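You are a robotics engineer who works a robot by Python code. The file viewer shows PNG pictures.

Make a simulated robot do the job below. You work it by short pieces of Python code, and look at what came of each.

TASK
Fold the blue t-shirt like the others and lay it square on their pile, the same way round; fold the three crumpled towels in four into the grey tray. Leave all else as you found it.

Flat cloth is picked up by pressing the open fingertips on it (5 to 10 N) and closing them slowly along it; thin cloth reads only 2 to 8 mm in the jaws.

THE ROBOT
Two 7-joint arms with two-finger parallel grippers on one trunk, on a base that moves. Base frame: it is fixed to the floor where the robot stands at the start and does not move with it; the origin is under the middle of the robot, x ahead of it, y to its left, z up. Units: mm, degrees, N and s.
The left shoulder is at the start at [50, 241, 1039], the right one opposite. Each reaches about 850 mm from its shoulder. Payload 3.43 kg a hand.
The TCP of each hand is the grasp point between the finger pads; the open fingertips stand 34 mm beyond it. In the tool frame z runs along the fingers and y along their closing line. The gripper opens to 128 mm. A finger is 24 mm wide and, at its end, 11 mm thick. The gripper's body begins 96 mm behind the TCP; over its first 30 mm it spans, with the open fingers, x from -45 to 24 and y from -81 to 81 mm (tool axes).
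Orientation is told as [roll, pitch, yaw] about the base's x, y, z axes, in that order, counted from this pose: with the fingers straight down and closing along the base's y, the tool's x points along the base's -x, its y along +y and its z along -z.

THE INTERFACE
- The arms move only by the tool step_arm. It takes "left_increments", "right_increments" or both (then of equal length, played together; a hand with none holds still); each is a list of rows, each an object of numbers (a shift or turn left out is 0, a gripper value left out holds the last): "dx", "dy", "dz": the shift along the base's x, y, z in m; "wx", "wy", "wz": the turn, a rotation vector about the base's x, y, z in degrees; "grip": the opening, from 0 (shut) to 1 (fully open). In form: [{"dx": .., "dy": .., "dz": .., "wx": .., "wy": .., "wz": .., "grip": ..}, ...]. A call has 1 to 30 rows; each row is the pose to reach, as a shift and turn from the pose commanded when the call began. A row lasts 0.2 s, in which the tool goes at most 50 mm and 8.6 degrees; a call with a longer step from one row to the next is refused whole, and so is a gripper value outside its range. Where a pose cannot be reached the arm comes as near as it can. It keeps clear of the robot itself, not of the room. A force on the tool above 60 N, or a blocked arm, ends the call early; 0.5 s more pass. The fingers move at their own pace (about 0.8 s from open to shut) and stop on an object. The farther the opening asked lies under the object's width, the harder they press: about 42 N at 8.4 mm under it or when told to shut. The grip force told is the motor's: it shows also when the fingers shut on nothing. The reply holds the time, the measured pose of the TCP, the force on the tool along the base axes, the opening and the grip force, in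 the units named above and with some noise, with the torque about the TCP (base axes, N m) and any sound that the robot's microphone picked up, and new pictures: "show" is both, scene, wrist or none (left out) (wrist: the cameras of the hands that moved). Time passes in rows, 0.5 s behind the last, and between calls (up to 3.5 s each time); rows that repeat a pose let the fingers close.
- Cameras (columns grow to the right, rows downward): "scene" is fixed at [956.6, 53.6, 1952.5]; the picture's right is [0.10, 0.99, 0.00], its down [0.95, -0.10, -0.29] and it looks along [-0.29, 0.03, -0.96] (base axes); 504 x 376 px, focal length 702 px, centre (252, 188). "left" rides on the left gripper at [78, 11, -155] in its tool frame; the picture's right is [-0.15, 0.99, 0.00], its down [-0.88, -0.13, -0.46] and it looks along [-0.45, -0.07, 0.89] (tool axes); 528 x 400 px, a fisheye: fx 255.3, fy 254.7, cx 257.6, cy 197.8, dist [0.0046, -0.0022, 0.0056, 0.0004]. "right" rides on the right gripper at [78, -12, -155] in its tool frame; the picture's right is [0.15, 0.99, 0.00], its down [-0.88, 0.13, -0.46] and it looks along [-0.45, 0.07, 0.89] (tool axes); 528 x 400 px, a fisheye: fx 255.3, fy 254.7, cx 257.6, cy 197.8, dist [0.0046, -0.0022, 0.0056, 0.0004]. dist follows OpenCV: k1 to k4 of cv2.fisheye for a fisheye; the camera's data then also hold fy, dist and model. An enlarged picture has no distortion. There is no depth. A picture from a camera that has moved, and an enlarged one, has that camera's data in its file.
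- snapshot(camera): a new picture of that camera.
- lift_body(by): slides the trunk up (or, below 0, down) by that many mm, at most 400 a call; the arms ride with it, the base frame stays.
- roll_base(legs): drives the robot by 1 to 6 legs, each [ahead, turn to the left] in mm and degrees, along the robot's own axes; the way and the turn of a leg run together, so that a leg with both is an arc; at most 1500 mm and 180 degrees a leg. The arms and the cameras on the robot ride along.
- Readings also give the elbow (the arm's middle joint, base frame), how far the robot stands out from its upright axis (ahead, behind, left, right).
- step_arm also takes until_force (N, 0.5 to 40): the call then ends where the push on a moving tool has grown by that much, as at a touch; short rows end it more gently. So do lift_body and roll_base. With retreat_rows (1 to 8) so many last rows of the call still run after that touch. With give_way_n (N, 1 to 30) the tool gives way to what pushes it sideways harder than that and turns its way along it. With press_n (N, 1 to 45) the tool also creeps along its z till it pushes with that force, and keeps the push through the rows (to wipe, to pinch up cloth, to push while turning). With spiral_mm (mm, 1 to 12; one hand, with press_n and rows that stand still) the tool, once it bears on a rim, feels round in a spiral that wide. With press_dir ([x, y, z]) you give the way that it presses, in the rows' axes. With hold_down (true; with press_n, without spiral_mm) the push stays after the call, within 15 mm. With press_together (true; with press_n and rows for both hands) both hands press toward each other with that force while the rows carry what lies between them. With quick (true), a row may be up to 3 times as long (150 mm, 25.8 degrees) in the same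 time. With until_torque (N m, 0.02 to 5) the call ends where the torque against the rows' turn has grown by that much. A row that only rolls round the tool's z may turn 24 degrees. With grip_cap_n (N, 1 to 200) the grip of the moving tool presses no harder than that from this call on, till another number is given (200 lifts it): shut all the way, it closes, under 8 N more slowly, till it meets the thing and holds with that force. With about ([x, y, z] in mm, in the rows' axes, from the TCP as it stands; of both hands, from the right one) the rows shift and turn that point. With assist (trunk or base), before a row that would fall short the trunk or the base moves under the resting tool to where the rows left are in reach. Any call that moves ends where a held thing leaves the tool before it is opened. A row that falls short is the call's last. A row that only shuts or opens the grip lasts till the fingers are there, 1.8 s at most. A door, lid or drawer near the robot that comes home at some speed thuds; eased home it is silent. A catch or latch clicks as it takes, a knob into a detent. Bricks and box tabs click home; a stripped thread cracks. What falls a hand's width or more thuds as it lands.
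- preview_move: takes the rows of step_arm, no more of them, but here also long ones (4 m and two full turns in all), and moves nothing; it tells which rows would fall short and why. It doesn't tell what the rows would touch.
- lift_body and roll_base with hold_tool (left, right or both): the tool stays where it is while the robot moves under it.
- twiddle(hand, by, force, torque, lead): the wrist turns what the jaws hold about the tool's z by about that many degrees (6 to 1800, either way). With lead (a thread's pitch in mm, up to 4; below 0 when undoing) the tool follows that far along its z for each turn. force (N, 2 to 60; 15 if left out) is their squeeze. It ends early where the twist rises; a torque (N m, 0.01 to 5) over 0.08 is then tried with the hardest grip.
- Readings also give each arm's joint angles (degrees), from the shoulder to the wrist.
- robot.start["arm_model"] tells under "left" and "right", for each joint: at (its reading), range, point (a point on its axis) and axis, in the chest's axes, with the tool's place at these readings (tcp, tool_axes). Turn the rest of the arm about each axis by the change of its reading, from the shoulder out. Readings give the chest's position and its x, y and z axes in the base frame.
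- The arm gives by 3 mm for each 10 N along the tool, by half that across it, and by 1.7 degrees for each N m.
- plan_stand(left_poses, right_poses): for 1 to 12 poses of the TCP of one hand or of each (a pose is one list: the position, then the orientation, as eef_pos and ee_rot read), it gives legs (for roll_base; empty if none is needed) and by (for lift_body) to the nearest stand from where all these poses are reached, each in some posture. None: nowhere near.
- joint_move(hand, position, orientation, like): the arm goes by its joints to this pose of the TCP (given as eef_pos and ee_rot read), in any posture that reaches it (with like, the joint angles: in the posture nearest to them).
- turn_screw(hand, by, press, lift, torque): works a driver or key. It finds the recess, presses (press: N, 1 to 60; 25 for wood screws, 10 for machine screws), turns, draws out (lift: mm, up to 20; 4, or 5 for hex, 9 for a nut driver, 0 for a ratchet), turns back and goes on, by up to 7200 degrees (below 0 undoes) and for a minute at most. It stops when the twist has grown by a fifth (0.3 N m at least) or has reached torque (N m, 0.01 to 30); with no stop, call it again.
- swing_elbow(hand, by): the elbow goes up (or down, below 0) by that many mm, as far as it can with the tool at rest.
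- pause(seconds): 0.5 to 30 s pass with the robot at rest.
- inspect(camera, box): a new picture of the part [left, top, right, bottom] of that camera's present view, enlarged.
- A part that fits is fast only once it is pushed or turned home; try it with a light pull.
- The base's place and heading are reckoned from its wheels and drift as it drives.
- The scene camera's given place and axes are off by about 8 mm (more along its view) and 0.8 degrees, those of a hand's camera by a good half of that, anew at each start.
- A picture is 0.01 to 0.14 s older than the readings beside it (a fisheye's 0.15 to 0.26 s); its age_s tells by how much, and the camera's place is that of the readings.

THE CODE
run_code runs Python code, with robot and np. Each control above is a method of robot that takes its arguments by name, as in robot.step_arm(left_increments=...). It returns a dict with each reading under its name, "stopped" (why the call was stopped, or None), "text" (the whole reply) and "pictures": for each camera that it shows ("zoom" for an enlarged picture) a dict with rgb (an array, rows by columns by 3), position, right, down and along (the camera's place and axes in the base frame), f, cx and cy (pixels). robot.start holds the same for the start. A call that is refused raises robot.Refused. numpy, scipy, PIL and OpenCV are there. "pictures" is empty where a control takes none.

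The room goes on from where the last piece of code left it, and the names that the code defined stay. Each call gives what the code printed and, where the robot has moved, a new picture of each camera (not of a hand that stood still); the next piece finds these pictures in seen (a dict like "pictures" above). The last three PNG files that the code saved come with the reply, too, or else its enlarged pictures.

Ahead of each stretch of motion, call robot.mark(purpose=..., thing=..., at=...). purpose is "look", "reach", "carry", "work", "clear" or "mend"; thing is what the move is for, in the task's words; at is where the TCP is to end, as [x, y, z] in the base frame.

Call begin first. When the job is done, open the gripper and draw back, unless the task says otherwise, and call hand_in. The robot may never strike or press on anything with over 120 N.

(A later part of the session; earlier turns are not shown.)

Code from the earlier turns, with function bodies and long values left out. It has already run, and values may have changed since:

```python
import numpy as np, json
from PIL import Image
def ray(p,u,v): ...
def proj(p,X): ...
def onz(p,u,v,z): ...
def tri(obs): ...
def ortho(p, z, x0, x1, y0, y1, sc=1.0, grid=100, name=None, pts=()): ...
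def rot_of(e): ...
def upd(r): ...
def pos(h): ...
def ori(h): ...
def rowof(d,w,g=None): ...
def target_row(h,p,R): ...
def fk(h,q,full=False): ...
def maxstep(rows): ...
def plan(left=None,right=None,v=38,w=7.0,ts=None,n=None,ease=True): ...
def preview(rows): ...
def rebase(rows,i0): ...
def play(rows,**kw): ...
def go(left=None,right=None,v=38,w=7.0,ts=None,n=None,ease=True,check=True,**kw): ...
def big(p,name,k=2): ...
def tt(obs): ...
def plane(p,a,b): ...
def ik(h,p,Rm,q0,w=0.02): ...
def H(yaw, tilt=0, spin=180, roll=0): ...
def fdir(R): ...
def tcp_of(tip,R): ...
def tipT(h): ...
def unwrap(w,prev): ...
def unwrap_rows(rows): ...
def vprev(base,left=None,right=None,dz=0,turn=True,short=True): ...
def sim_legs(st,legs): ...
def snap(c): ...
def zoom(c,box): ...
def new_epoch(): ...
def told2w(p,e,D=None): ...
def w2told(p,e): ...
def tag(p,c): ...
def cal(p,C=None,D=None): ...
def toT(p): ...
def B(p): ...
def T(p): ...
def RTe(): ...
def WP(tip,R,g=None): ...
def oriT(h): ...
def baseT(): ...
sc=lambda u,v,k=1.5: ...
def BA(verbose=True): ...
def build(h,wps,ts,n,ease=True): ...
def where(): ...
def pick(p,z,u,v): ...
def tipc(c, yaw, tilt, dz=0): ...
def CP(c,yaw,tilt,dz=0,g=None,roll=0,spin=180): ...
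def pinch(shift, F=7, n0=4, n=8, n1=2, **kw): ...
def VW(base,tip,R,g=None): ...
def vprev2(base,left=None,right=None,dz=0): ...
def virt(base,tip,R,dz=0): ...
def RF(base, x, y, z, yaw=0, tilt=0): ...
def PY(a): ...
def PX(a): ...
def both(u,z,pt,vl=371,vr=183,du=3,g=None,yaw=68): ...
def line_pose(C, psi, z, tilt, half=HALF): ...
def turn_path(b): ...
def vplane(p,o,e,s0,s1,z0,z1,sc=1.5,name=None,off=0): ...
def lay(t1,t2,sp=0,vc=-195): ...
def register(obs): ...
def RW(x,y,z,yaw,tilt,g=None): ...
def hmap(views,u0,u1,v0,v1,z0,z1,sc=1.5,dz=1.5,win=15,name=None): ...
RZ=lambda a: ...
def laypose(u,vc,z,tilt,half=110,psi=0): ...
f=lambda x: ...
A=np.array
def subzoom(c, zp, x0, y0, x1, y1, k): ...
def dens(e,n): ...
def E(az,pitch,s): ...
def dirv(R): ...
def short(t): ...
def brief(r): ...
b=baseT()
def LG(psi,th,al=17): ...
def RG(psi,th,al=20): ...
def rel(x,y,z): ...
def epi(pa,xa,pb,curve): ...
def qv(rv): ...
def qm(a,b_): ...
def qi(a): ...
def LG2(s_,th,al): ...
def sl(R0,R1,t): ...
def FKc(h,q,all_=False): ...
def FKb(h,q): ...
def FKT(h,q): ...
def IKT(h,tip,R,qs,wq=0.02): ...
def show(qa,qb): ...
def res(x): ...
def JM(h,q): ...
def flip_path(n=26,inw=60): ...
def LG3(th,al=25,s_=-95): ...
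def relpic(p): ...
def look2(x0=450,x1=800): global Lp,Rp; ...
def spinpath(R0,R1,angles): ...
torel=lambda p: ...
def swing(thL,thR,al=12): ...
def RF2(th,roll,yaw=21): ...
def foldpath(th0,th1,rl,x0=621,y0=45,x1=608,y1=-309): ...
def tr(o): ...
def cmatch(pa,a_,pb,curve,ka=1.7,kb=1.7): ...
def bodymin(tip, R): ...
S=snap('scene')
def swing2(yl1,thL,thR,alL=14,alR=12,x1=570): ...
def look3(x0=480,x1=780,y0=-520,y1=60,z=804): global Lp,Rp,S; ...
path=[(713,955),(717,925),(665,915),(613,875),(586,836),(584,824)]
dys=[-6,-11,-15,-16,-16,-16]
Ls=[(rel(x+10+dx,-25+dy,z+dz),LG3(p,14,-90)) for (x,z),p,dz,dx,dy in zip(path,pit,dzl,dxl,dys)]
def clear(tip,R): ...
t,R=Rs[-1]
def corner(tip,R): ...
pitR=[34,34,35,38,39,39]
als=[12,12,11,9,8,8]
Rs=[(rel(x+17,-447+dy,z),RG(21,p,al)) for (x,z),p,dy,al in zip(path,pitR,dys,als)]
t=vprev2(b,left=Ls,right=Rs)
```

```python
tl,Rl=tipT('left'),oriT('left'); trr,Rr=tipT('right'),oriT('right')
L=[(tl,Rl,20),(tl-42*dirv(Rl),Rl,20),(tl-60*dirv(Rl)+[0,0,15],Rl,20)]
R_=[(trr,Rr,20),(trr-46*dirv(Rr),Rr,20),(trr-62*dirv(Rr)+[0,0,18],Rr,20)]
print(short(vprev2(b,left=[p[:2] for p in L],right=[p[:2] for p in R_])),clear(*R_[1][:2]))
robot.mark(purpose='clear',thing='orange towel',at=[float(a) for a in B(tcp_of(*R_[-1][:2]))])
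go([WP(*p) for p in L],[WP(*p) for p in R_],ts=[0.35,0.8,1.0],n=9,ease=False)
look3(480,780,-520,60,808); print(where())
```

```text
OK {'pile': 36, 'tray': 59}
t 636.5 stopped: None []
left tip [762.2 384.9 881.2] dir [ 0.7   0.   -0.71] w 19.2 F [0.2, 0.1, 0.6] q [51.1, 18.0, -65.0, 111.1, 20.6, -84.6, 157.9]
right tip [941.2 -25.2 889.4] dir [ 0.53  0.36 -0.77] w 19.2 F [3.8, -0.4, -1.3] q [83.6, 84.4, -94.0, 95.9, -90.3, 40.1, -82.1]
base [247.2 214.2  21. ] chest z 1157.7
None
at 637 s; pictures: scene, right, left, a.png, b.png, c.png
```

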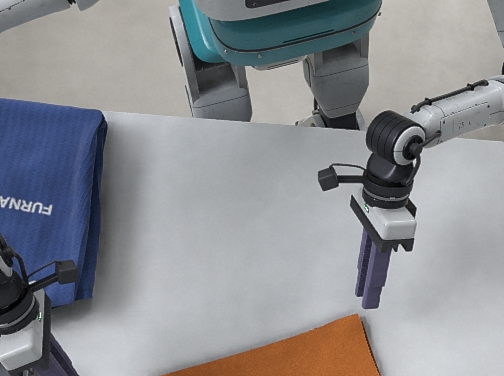

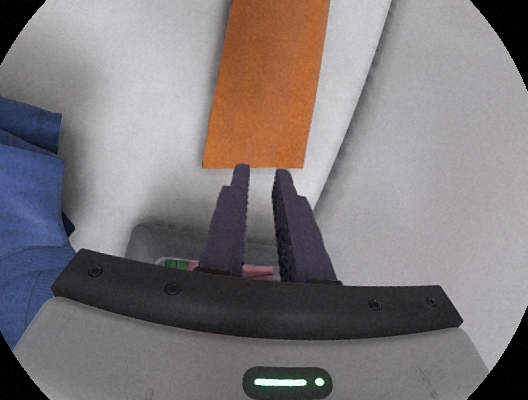

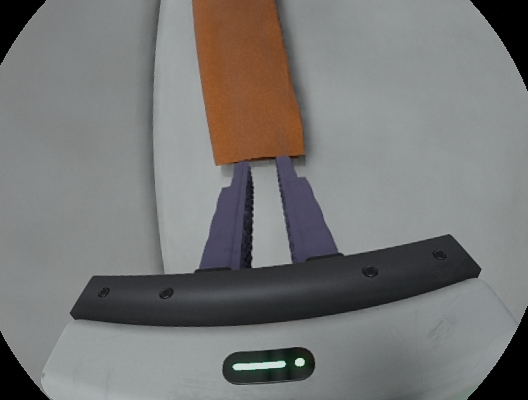

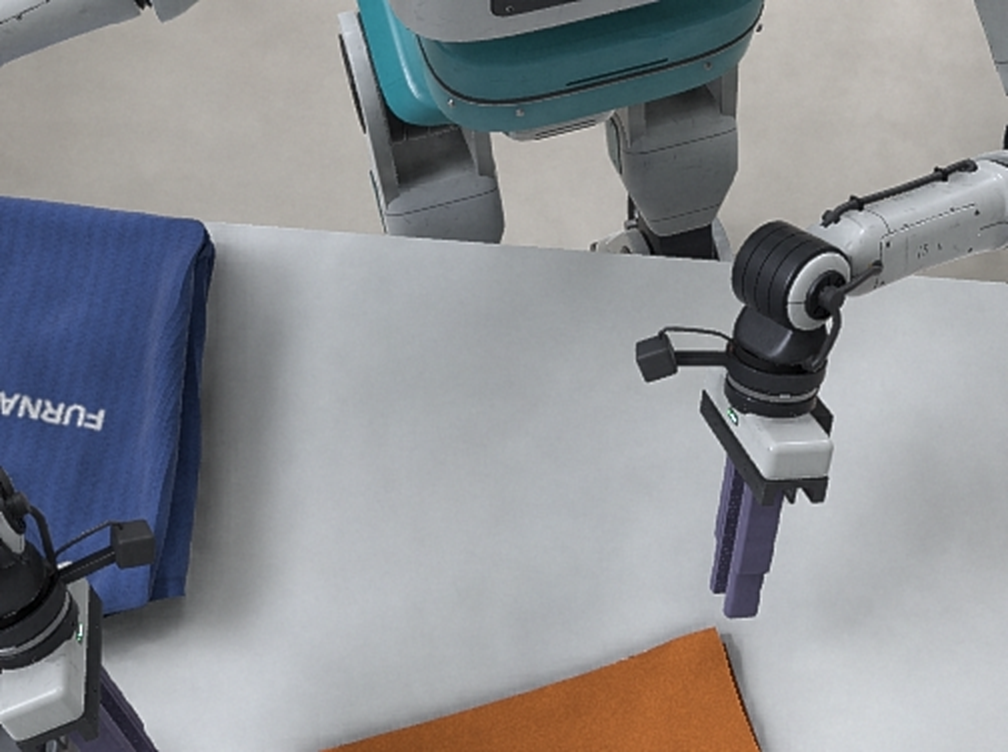

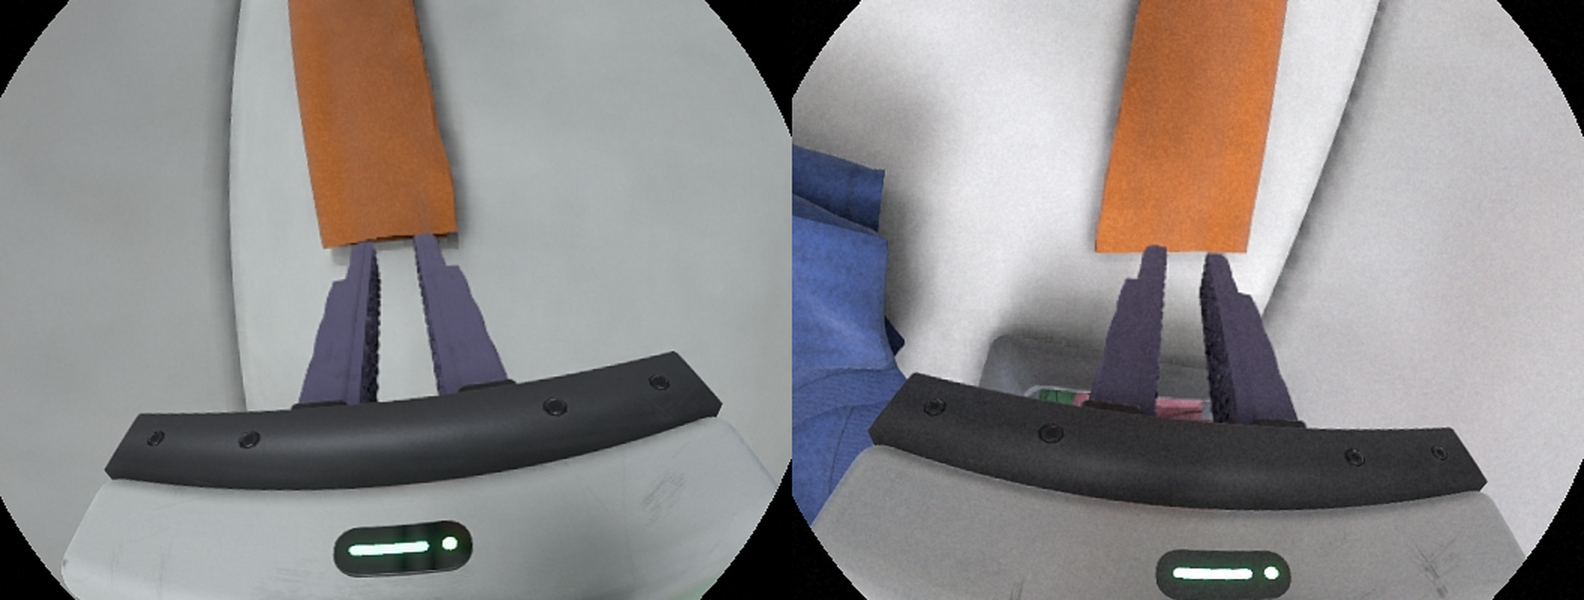

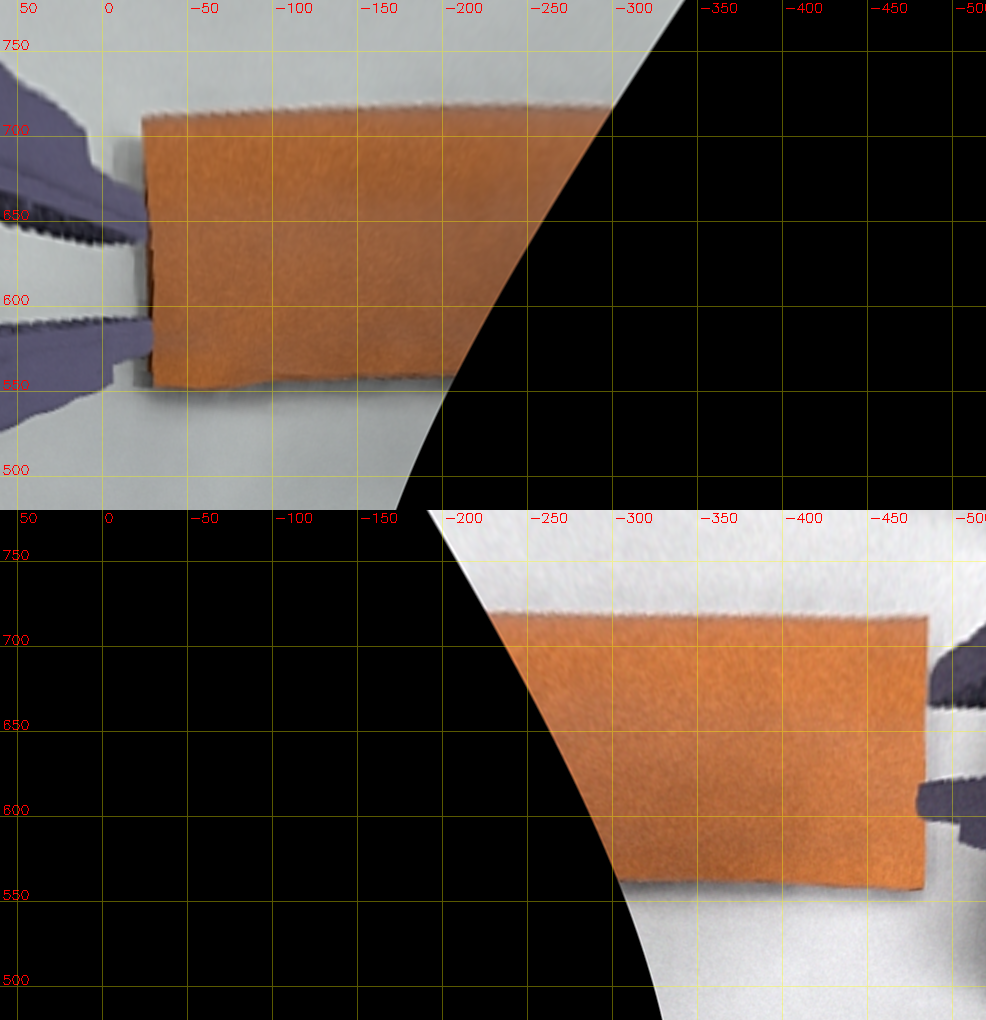

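```python
def RF3(th,roll,yaw=21): return RZ(yaw)*PX(roll)*PY(th)*H(0)
print(dirv(RF2(25,-35,0)).round(2),dirv(RF3(25,-35,0)).round(2))
for f in (RF2,RF3):
  for th in (15,20,25,30):
    for rl in (-30,-40):
        P=[(rel(630,-443,870),f(th,0)),(rel(630,-443,810),f(th,0)),(rel(630,-400,860),f(th,0)),(rel(630,-255,955),f(th,rl/2)),(rel(630,-130,880),f(th,rl)),(rel(630,-95,830),f(th,rl)),(rel(630,-20,830),f(th,rl))]
        print(f.__name__,th,rl,short(vprev2(b,right=P))[:150])
```

```text
[ 0.35 -0.57 -0.74] [ 0.42 -0.52 -0.74]
RF2 15 -30 right hand would fall short: row 7 (row 7: the arm would meet the robot's body; short by 67.0 mm and 0.0 degrees; no clear posture reaches the last po
RF2 15 -40 right hand would fall short: row 6, 7 (row 6: the arm would meet the robot's body; short by 59.0 mm and 0.0 degrees; no clear posture reaches the last
RF2 20 -30 right hand would fall short: row 7 (row 7: the arm would meet the other arm; short by 75.0 mm and 0.0 degrees; no clear posture reaches the last pose 
RF2 20 -40 right hand would fall short: row 6, 7 (row 6: the arm would meet the robot's body; short by 41.0 mm and 0.0 degrees; no clear posture reaches the last
RF2 25 -30 right hand would fall short: row 6, 7 (row 6: the arm would meet the other arm; short by 19.0 mm and 0.0 degrees; no clear posture reaches the last po
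RF2 25 -40 right hand would fall short: row 6, 7 (row 6: the arm would meet the other arm; short by 51.0 mm and 0.0 degrees; no clear posture reaches the last po
RF2 30 -30 right hand would fall short: row 6, 7 (row 6: the arm would meet the other arm; short by 47.0 mm and 0.0 degrees; no clear posture reaches the last po
RF2 30 -40 right hand would fall short: row 5, 6, 7 (row 5: the arm would meet the other arm; short by 6.0 mm and 1.0 degrees; no clear posture reaches the last 
RF3 15 -30 right hand would fall short: row 7 (row 7: the arm would meet the robot's body; short by 61.0 mm and 0.0 degrees; no clear posture reaches the last po
RF3 15 -40 right hand would fall short: row 6, 7 (row 6: the arm would meet the robot's body; short by 33.0 mm and 0.0 degrees; no clear posture reaches the last
RF3 20 -30 right hand would fall short: row 7 (row 7: the arm would meet the other arm; short by 62.0 mm and 0.0 degrees; no clear posture reaches the last pose 
RF3 20 -40 right hand would fall short: row 6, 7 (row 6: the arm would meet the other arm; short by 41.0 mm and 0.0 degrees; no clear posture reaches the last po
RF3 25 -30 right hand would fall short: row 6, 7 (row 6: the arm would meet the other arm; short by 34.0 mm and 0.0 degrees; the last pose is in reach with the t
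RF3 25 -40 right hand would fall short: row 6, 7 (row 6: the arm would meet the other arm; short by 61.0 mm and 0.0 degrees; no clear posture reaches the last po
RF3 30 -30 right hand would fall short: row 6, 7 (row 6: the arm would meet the other arm; short by 63.0 mm and 0.0 degrees; the last pose is in reach with the t
RF3 30 -40 right hand would fall short: row 5, 6, 7 (row 5: the arm would meet the other arm; short by 28.0 mm and 4.0 degrees; no clear posture reaches the last
at 637 s; pictures: scene
```

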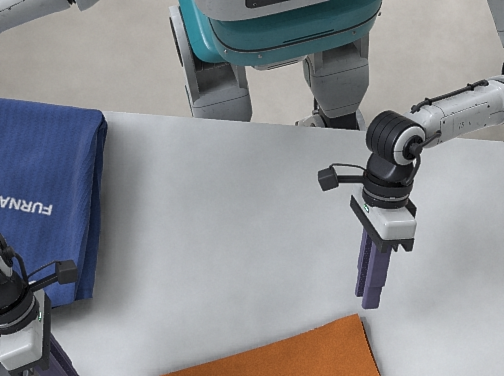

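```python
Lpark=(rel(560,260,950),LG3(35,28,-90))
for f in (RF2,RF3):
  for th in (20,25,30,35):
    for rl in (-30,-40):
        P=[(rel(630,-443,870),f(th,0)),(rel(630,-443,810),f(th,0)),(rel(630,-400,860),f(th,0)),(rel(630,-255,955),f(th,rl/2)),(rel(630,-130,880),f(th,rl)),(rel(630,-95,830),f(th,rl)),(rel(630,-20,830),f(th,rl*0.5))]
        print(f.__name__,th,rl,short(vprev2(b,left=[Lpark]*7,right=P))[:150])
```

```text
RF2 20 -30 OK
RF2 20 -40 right hand would fall short: row 6, 7 (row 6: the arm would meet the robot's body; short by 32.0 mm and 0.0 degrees; another posture of the arm reache
RF2 25 -30 OK
RF2 25 -40 right hand would fall short: row 6 (row 6: the arm would meet the robot's body; short by 13.0 mm and 0.0 degrees; another posture of the arm reaches t
RF2 30 -30 OK
RF2 30 -40 OK
RF2 35 -30 OK
RF2 35 -40 OK
RF3 20 -30 OK
RF3 20 -40 OK
RF3 25 -30 OK
RF3 25 -40 OK
RF3 30 -30 OK
RF3 30 -40 OK
RF3 35 -30 OK
RF3 35 -40 OK
at 637 s; pictures: scene
```

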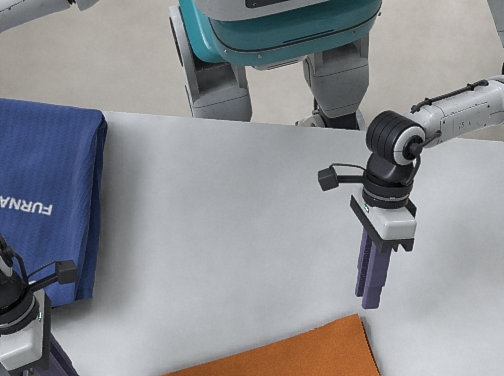

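```python
R20=RF3(20,0)
Rm=sl(oriT('right'),R20,0.6) if 'sl' in globals() else None
Rs=[(rel(590,-455,895),Rm,45),(rel(628,-443,850),R20,62),(rel(632,-443,822),R20,62)]
Lm=sl(oriT('left'),Lpark[1],0.6)
Ls=[(rel(550,140,935),Lm,20),(rel(558,240,948),Lpark[1],20),(Lpark[0],Lpark[1],20)]
t=vprev2(b,left=[p[:2] for p in Ls],right=[p[:2] for p in Rs]); print(short(t),[clear(*p[:2]) for p in Rs])
if short(t)=='OK':
    robot.mark(purpose='reach',thing='orange towel',at=[float(a) for a in B(tcp_of(*Rs[-1][:2]))])
    go([WP(*p) for p in Ls],[WP(*p) for p in Rs])
    look3(480,780,-520,60,808); print(where())
```

```text
OK [{'pile': 102, 'tray': 129}, {'pile': 115, 'tray': 88}, {'pile': 98, 'tray': 62}]
t 640.8 stopped: None []
left tip [676.9 657.4 950.3] dir [ 0.64 -0.25 -0.72] w 19.2 F [0.1, 0.5, 0.7] q [39.4, 61.9, -27.7, 106.2, 82.7, -67.0, 109.4]
right tip [995.7  27.1 822.5] dir [ 0.32  0.12 -0.94] w 62.4 F [3.0, -2.7, -1.1] q [81.7, 54.0, -91.9, 65.6, -95.4, 60.9, 13.3]
base [247.2 214.2  21. ] chest z 1157.6
None
at 641 s; pictures: scene, right, left, a.png, b.png, c.png
```

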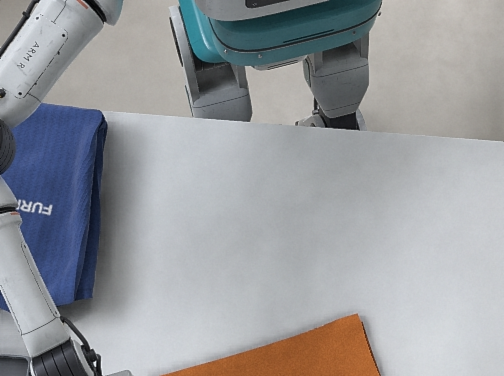

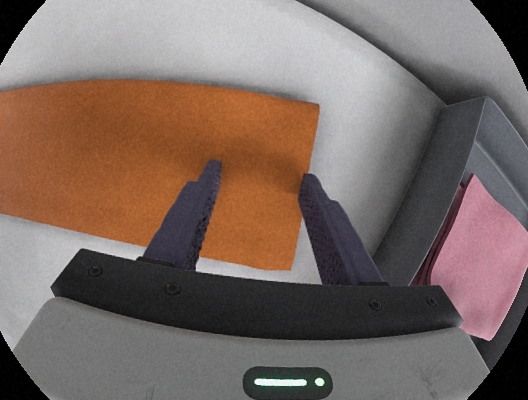

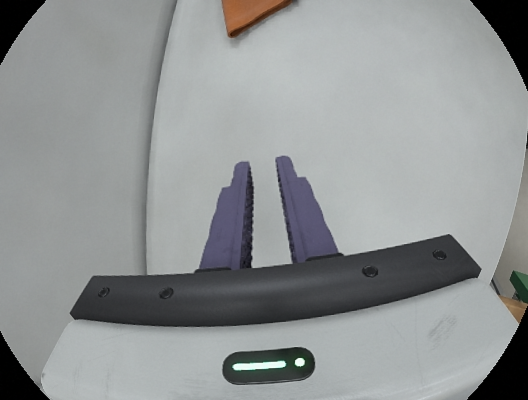

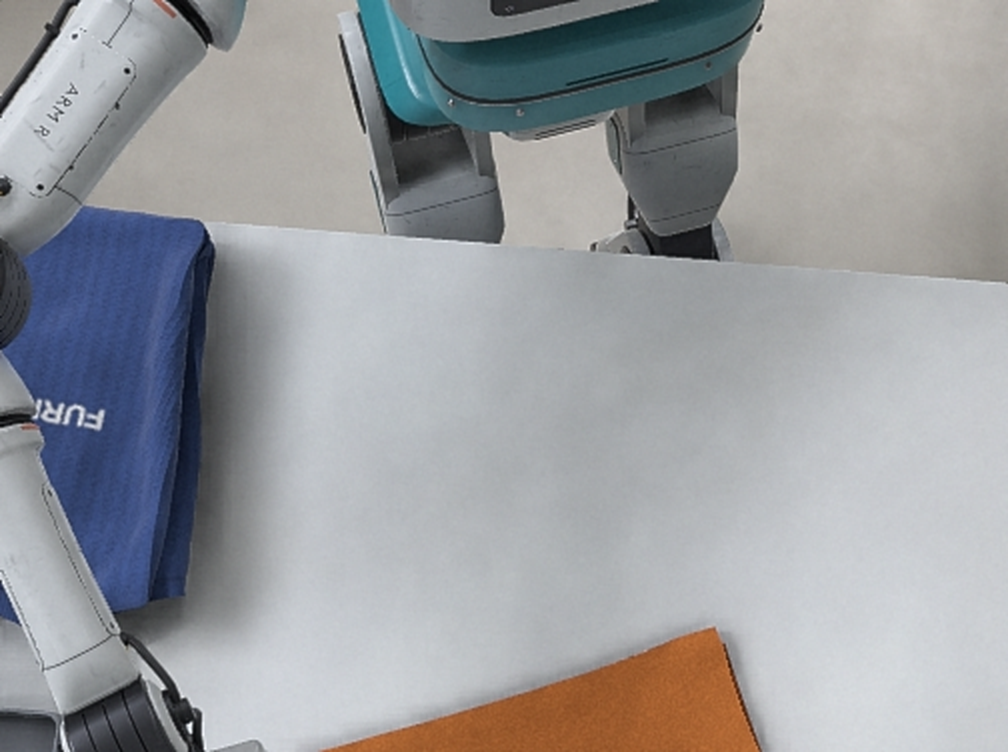

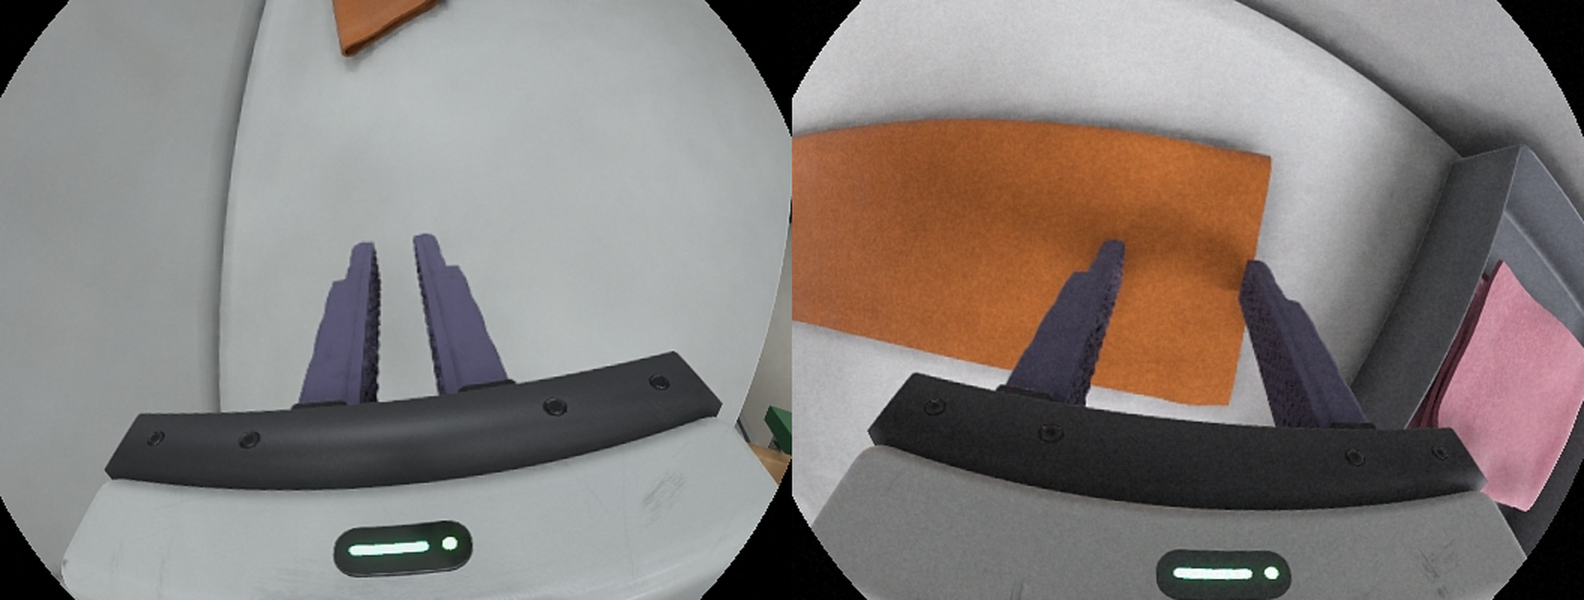

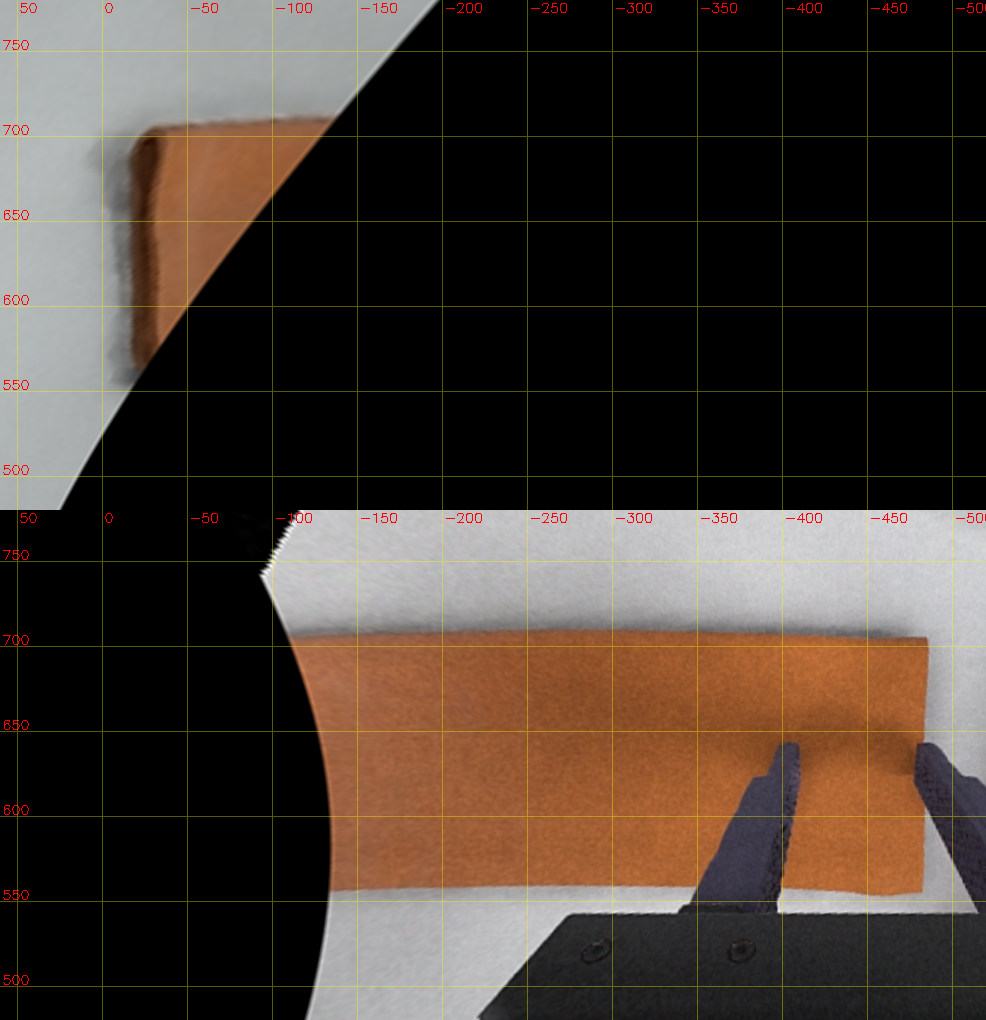

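```python
ey=np.array([-np.sin(np.radians(21)),np.cos(np.radians(21))])
robot.mark(purpose='reach',thing='orange towel',at=[float(a) for a in B(tcp_of(rel(633,-412,811),R20))])
go(None,[WP(rel(633,-440,815),R20,62)],n=2,ease=False)
r=pinch({'right':tuple(ey*30)},F=8,n0=4,n=9,n1=3)
print(where(), torel(tipT('right')).round())
Z=zoom('right',[160,90,360,240]); big(Z,'a.png',1.6)
```

```text
t 641.8 stopped: None []
t 645.2 stopped: None []
left tip [676.2 657.2 950.6] dir [ 0.64 -0.25 -0.72] w 19.2 F [0.0, 0.5, 0.7] q [39.4, 61.9, -27.7, 106.3, 82.7, -66.9, 109.5]
right tip [986.6  57.7 810.2] dir [ 0.32  0.13 -0.94] w 9.6 F [2.9, -3.2, 8.5] q [80.4, 52.3, -92.4, 68.7, -98.4, 59.2, 19.0]
base [247.2 214.2  21. ] chest z 1157.6
None [ 634. -411.  810.]
at 645 s; pictures: scene, right, a.png
```

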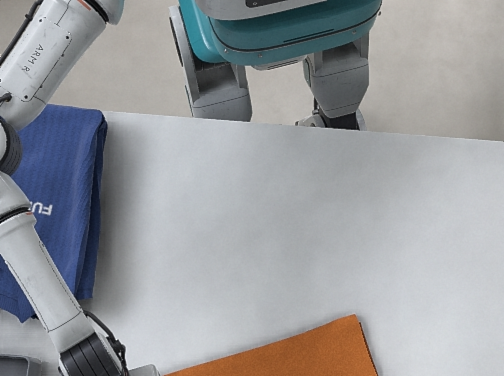

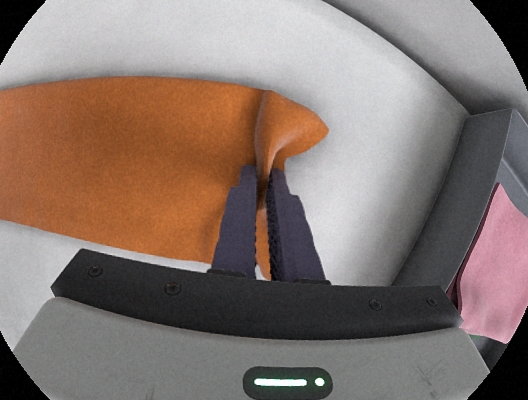

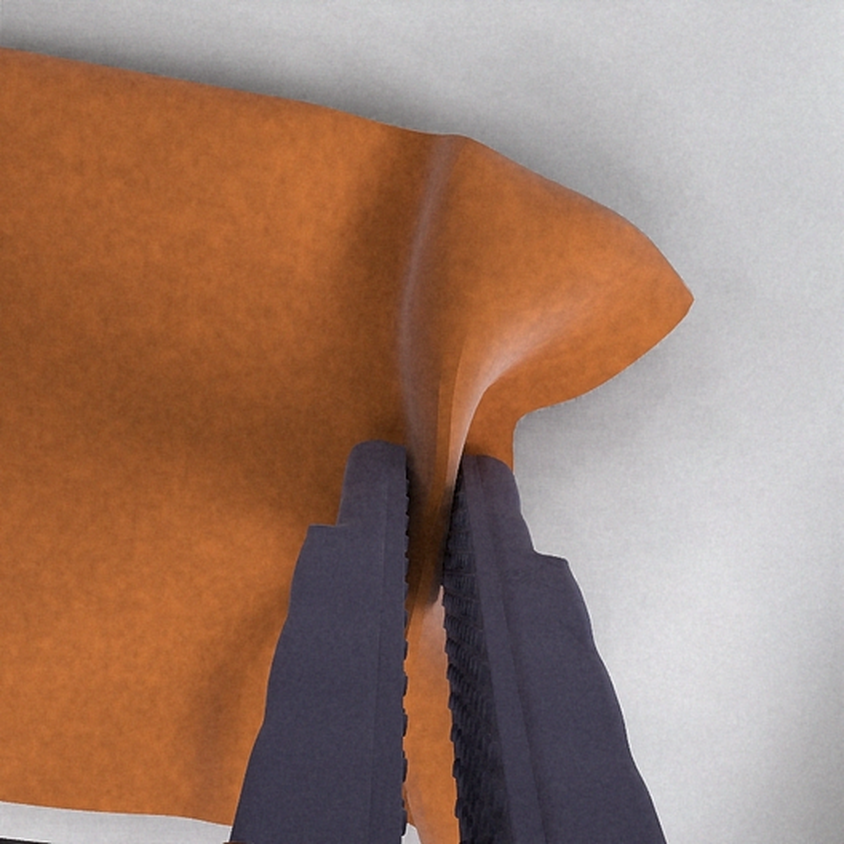

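```python
arc=[(-402,835,0),(-378,868,-3),(-318,918,-12),(-250,936,-22),(-172,910,-33),(-122,868,-41),(-102,846,-44)]
Rs=[(rel(633+(-3)*i/6,y,z),RF3(20,rl)) for i,(y,z,rl) in enumerate(arc)]
t=vprev2(b,right=Rs+[(rel(630,-95,835),RF3(20,-45)),(rel(630,-50,850),RF3(20,-35))]); print(short(t),round(bodymin(rel(630,-95,835),RF3(20,-45))))
if short(t)=='OK':
    robot.mark(purpose='work',thing='orange towel',at=[float(a) for a in B(tcp_of(*Rs[-1]))])
    go(None,[WP(*p) for p in Rs],v=24)
    look3(480,780,-420,100,818); print(where())
```

```text
right hand would fall short: row 8, 9 (row 8: the arm would meet the robot's body; short by 15.0 mm and 1.0 degrees; no clear posture reaches the last pose from here; it does with the base 100.0 mm ahead and 0.0 to the left; it do 853
at 645 s; pictures: scene
```

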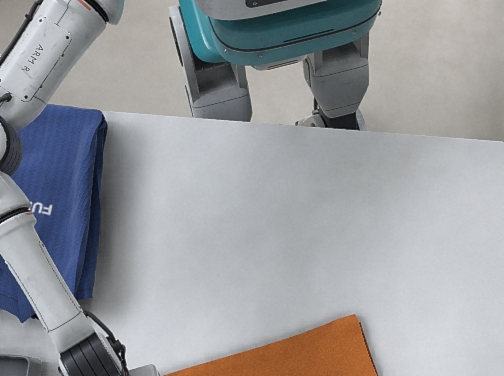

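```python
for th in (20,25,28):
  for rl in (-35,-40,-45):
    arc=[(-402,835,0),(-378,868,.07),(-318,918,.27),(-250,936,.5),(-172,910,.77),(-122,868,.95),(-102,846,1)]
    Rs=[(rel(633+(-3)*i/6,y,z),RF3(20+(th-20)*k,rl*k)) for i,(y,z,k) in enumerate(arc)]
    ex=[(rel(630,-95,835),RF3(th,rl)),(rel(630,-60,840),RF3(th,rl*0.8)),(rel(630,-15,835),RF3(th,rl*0.5))]
    print(th,rl,short(vprev2(b,right=Rs+ex))[:130])
```

```text
20 -35 OK
20 -40 OK
20 -45 right hand would fall short: row 7, 8, 9, 10 (row 7: the arm would meet the robot's body; short by 5.0 mm and 0.0 degrees; another
25 -35 OK
25 -40 OK
25 -45 OK
28 -35 OK
28 -40 OK
28 -45 OK
at 645 s; pictures: scene
```

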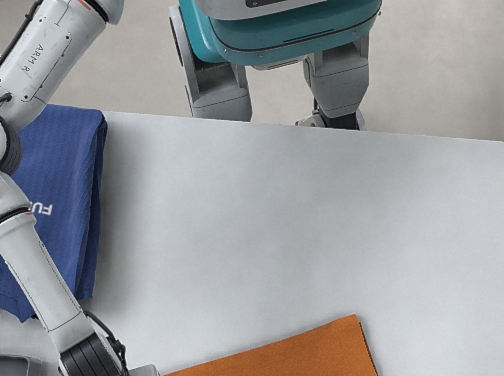

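```python
th,rl=21,-40
Rs=[(rel(633+(-3)*i/6,y,z),RF3(20+(th-20)*k,rl*k)) for i,(y,z,k) in enumerate(arc)]
robot.mark(purpose='work',thing='orange towel',at=[float(a) for a in B(tcp_of(*Rs[-1]))])
go(None,[WP(*p) for p in Rs],v=24)
look3(480,780,-420,100,818); print(where())
```

```text
t 649.4 stopped: None []
left tip [677.  657.  950.3] dir [ 0.64 -0.25 -0.72] w 19.2 F [0.1, 0.4, 0.6] q [39.3, 61.9, -27.7, 106.3, 82.6, -66.9, 109.6]
right tip [870.6 345.5 840.3] dir [ 0.54 -0.44 -0.72] w 8.8 F [0.0, -1.8, -2.5] q [83.2, -12.5, -109.1, 41.4, -120.9, 93.6, 50.9]
base [247.2 214.2  21. ] chest z 1157.9
None
at 650 s; pictures: scene, right, a.png, b.png, c.png
```

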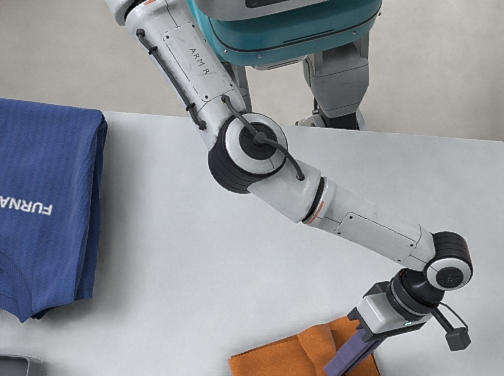

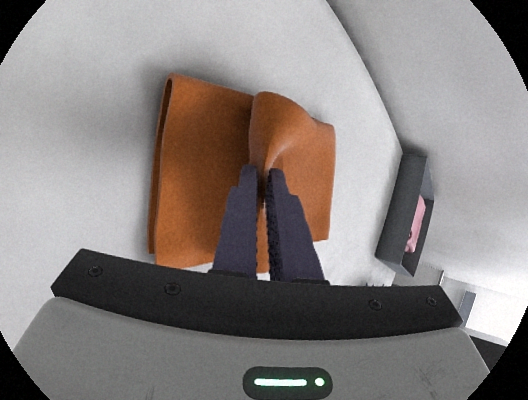

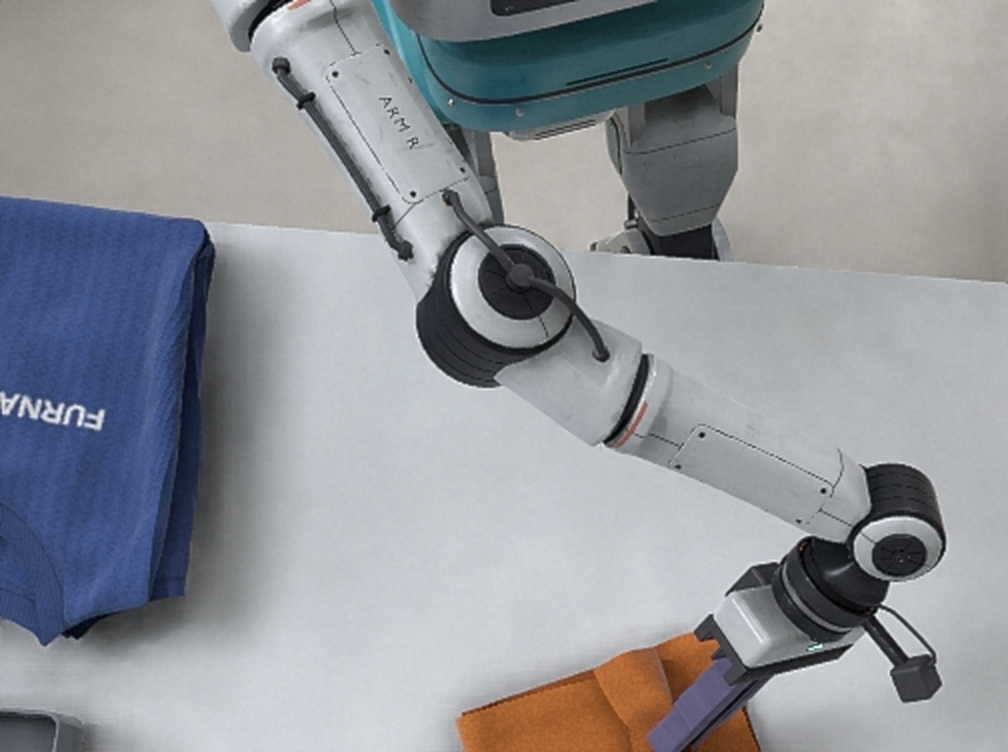

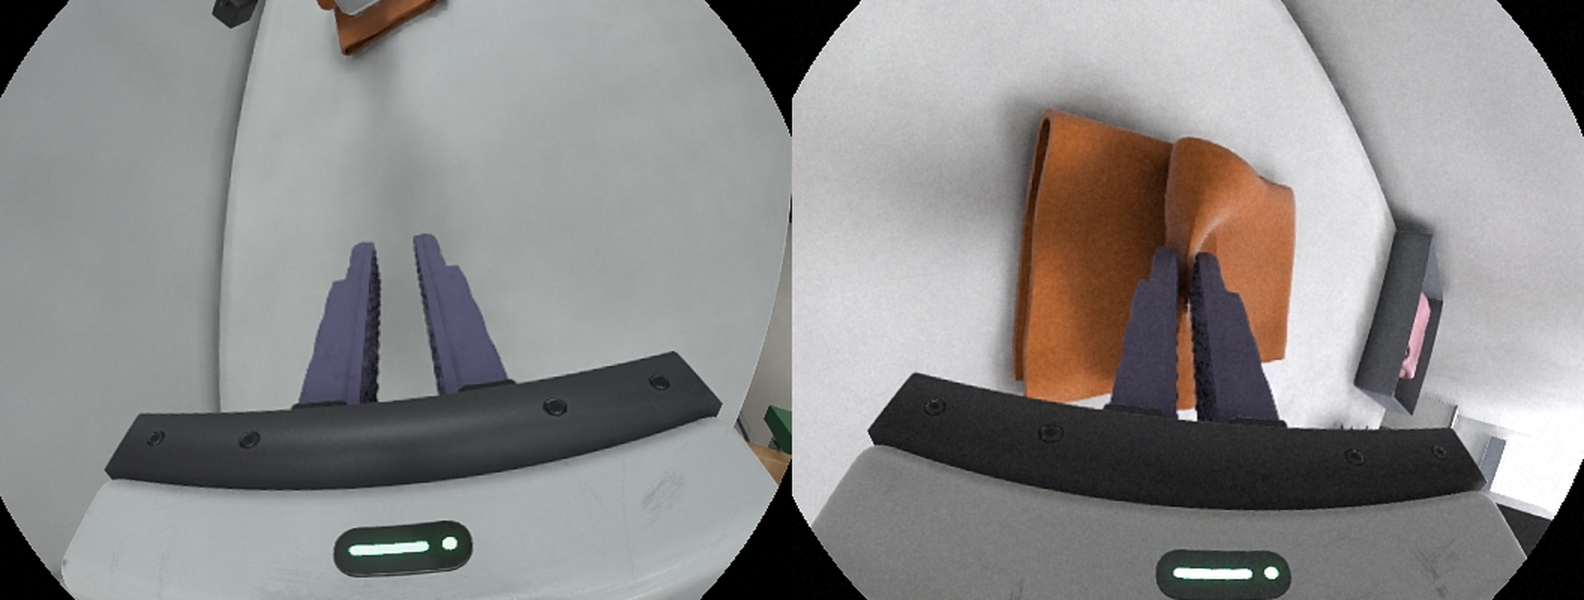

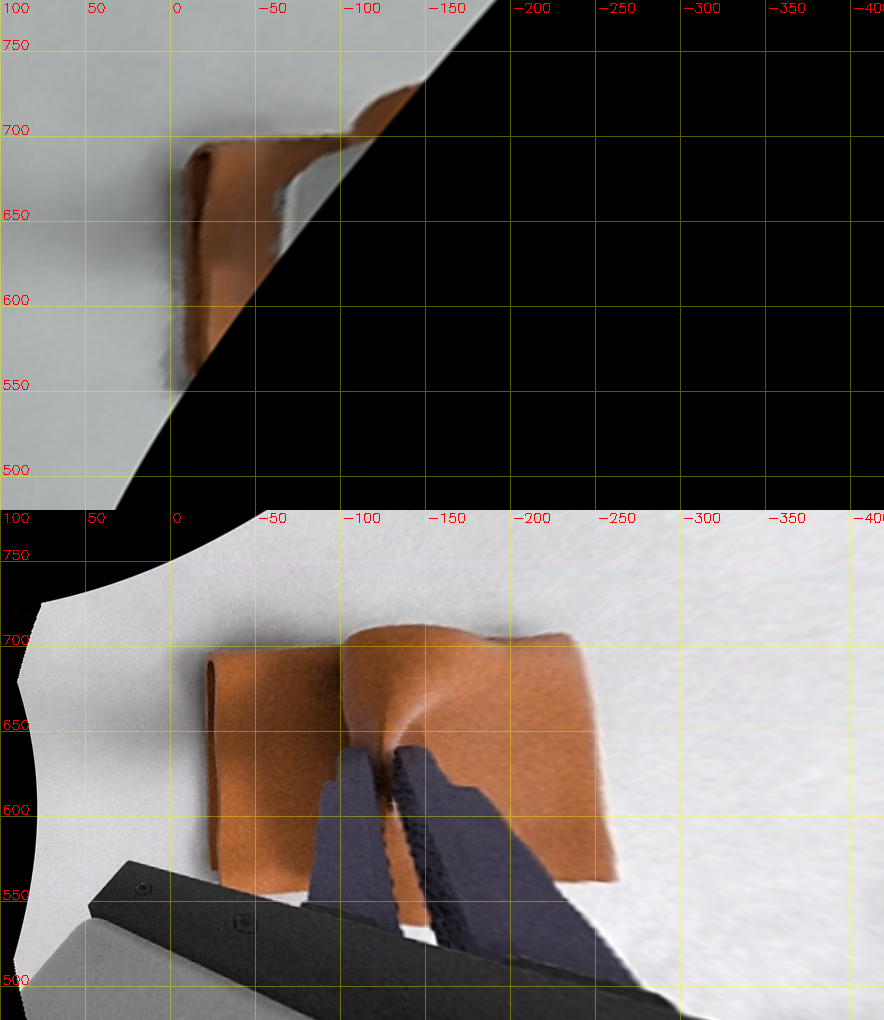

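```python
Rs=[(rel(630,-97,837),RF3(21,-38),0),(rel(630,-96,842),RF3(21,-31),30),(rel(630,-92,843),RF3(21,-13),66),(rel(630,-89,840),RF3(21,4),90)]
t=vprev2(b,right=[p[:2] for p in Rs]); print(short(t))
if short(t)=='OK':
    robot.mark(purpose='work',thing='orange towel',at=[float(a) for a in B(tcp_of(*Rs[-1][:2]))])
    go(None,[WP(*p) for p in Rs],ts=[0.17,0.42,0.71,1.0],n=12,ease=False)
    look3(480,780,-420,100,818); print(where())
```

```text
OK
t 652.4 stopped: None []
left tip [676.8 657.3 950.2] dir [ 0.64 -0.25 -0.72] w 19.2 F [0.3, 0.4, 0.5] q [39.3, 61.9, -27.7, 106.3, 82.7, -66.9, 109.6]
right tip [867.1 357.3 841.2] dir [ 0.31  0.19 -0.93] w 89.6 F [2.4, -0.2, -0.3] q [82.6, 21.7, -90.6, 76.4, -111.8, 70.2, 59.1]
base [247.2 214.2  21. ] chest z 1158.0
None
at 652 s; pictures: scene, right, a.png, b.png, c.png
```

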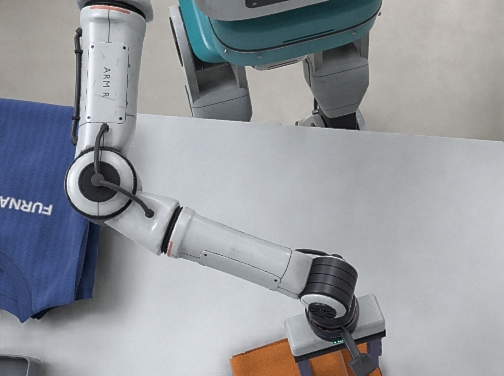

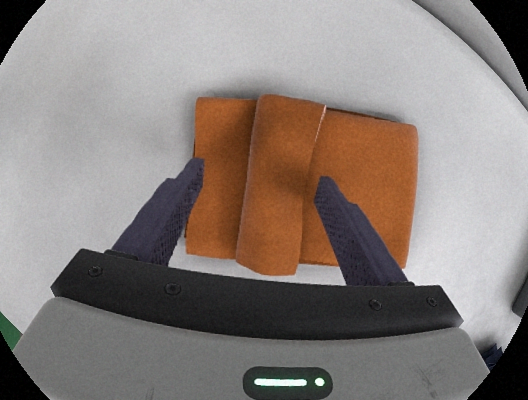

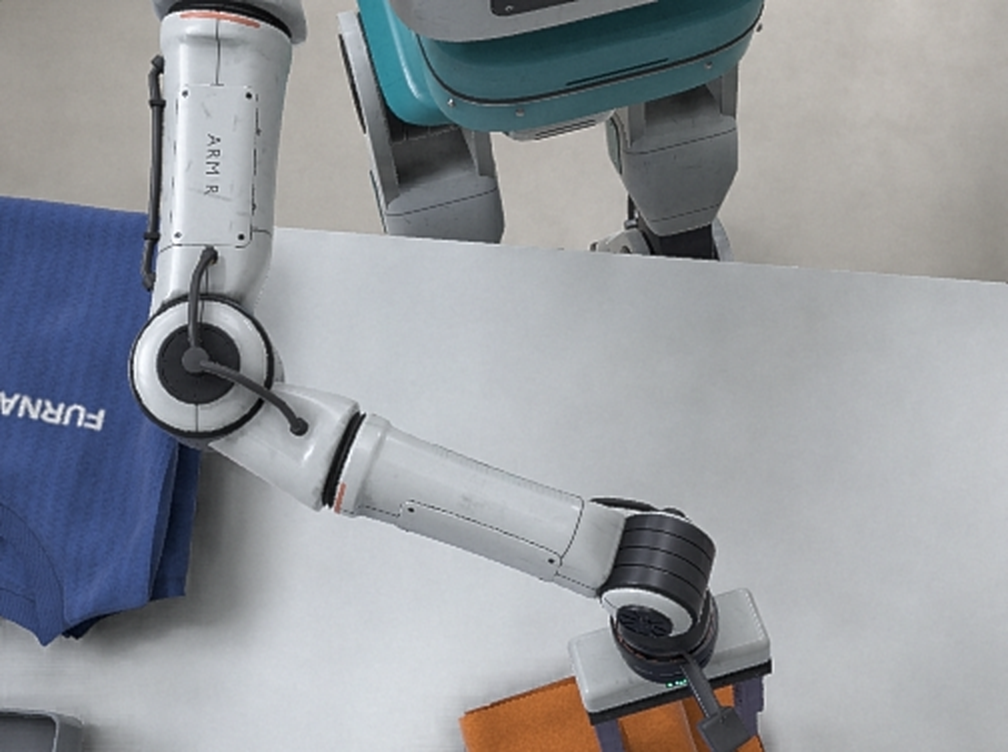

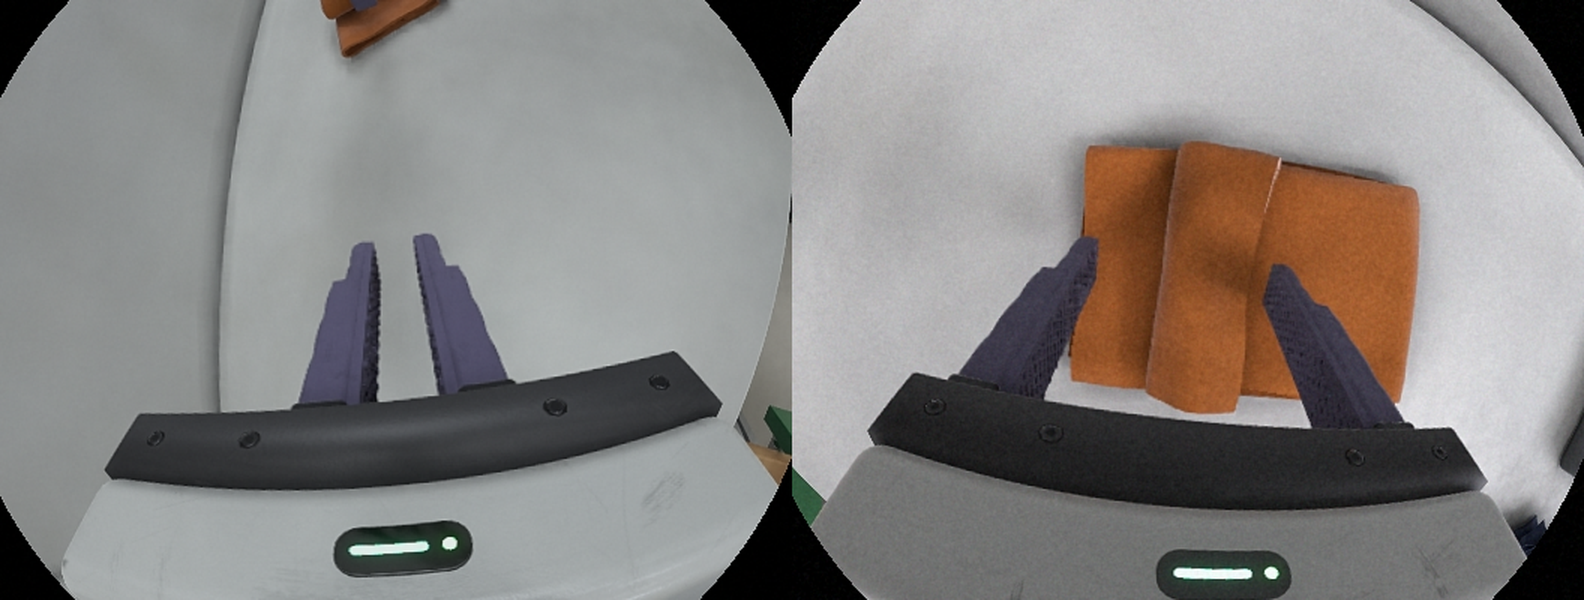

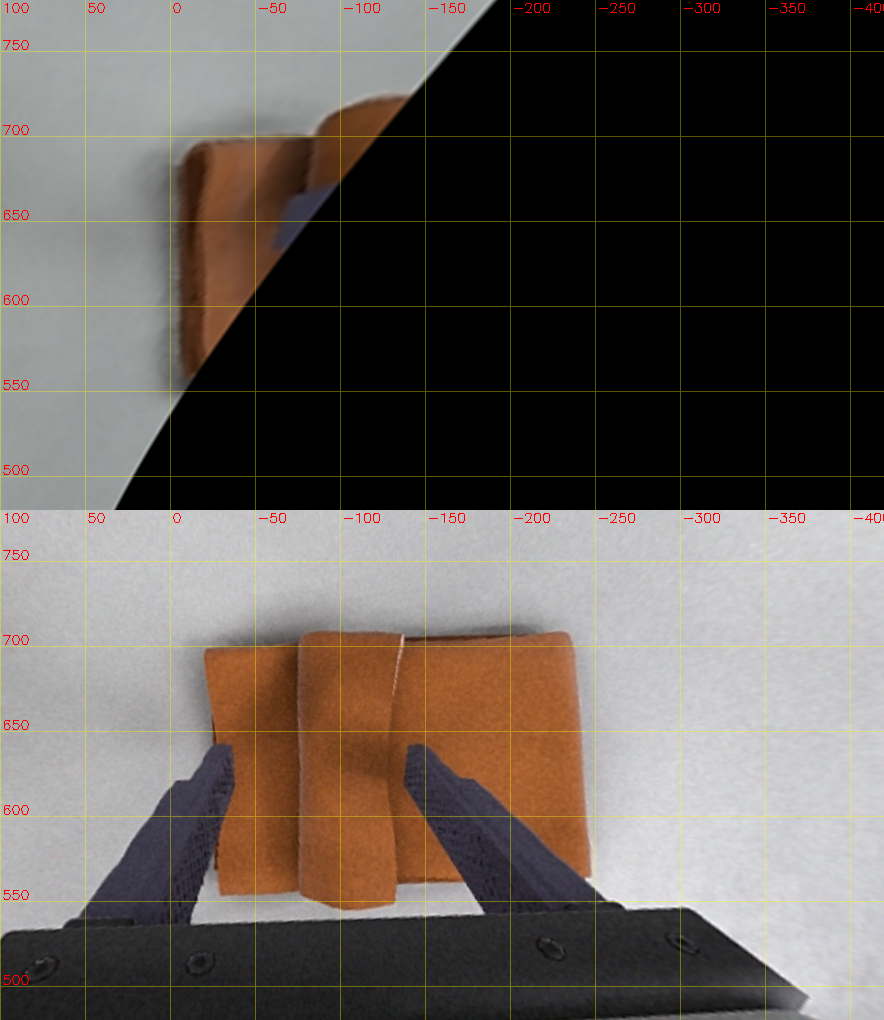

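```python
Rs=[(rel(630,-91,833),RF3(21,8),90),(rel(630,-75,831.5),RF3(21,8),90),(rel(630,-35,832),RF3(21,8),90),(rel(630,0,836),RF3(21,8),90),(rel(630,14,848),RF3(21,8),90),(rel(630,10,880),RF3(21,8),90)]
t=vprev2(b,right=[p[:2] for p in Rs]); print(short(t))
if short(t)=='OK':
    robot.mark(purpose='work',thing='orange towel',at=[float(a) for a in B(tcp_of(*Rs[-2][:2]))])
    go(None,[WP(*p) for p in Rs[:-1]],ts=[0.17,0.32,0.6,0.86,1.0],n=13,ease=False)
    look3(480,780,-420,100,818); print(where())
```

```text
OK
t 655.4 stopped: None []
left tip [677.  657.  950.3] dir [ 0.64 -0.25 -0.72] w 19.2 F [0.5, 0.3, 0.8] q [39.3, 61.9, -27.7, 106.3, 82.7, -66.9, 109.6]
right tip [830.3 452.2 847. ] dir [ 0.29  0.25 -0.93] w 89.6 F [2.7, -0.6, -1.7] q [82.1, 7.6, -88.8, 65.8, -111.9, 69.8, 62.7]
base [247.2 214.2  21. ] chest z 1157.9
None
at 655 s; pictures: scene, right, a.png, b.png, c.png
```

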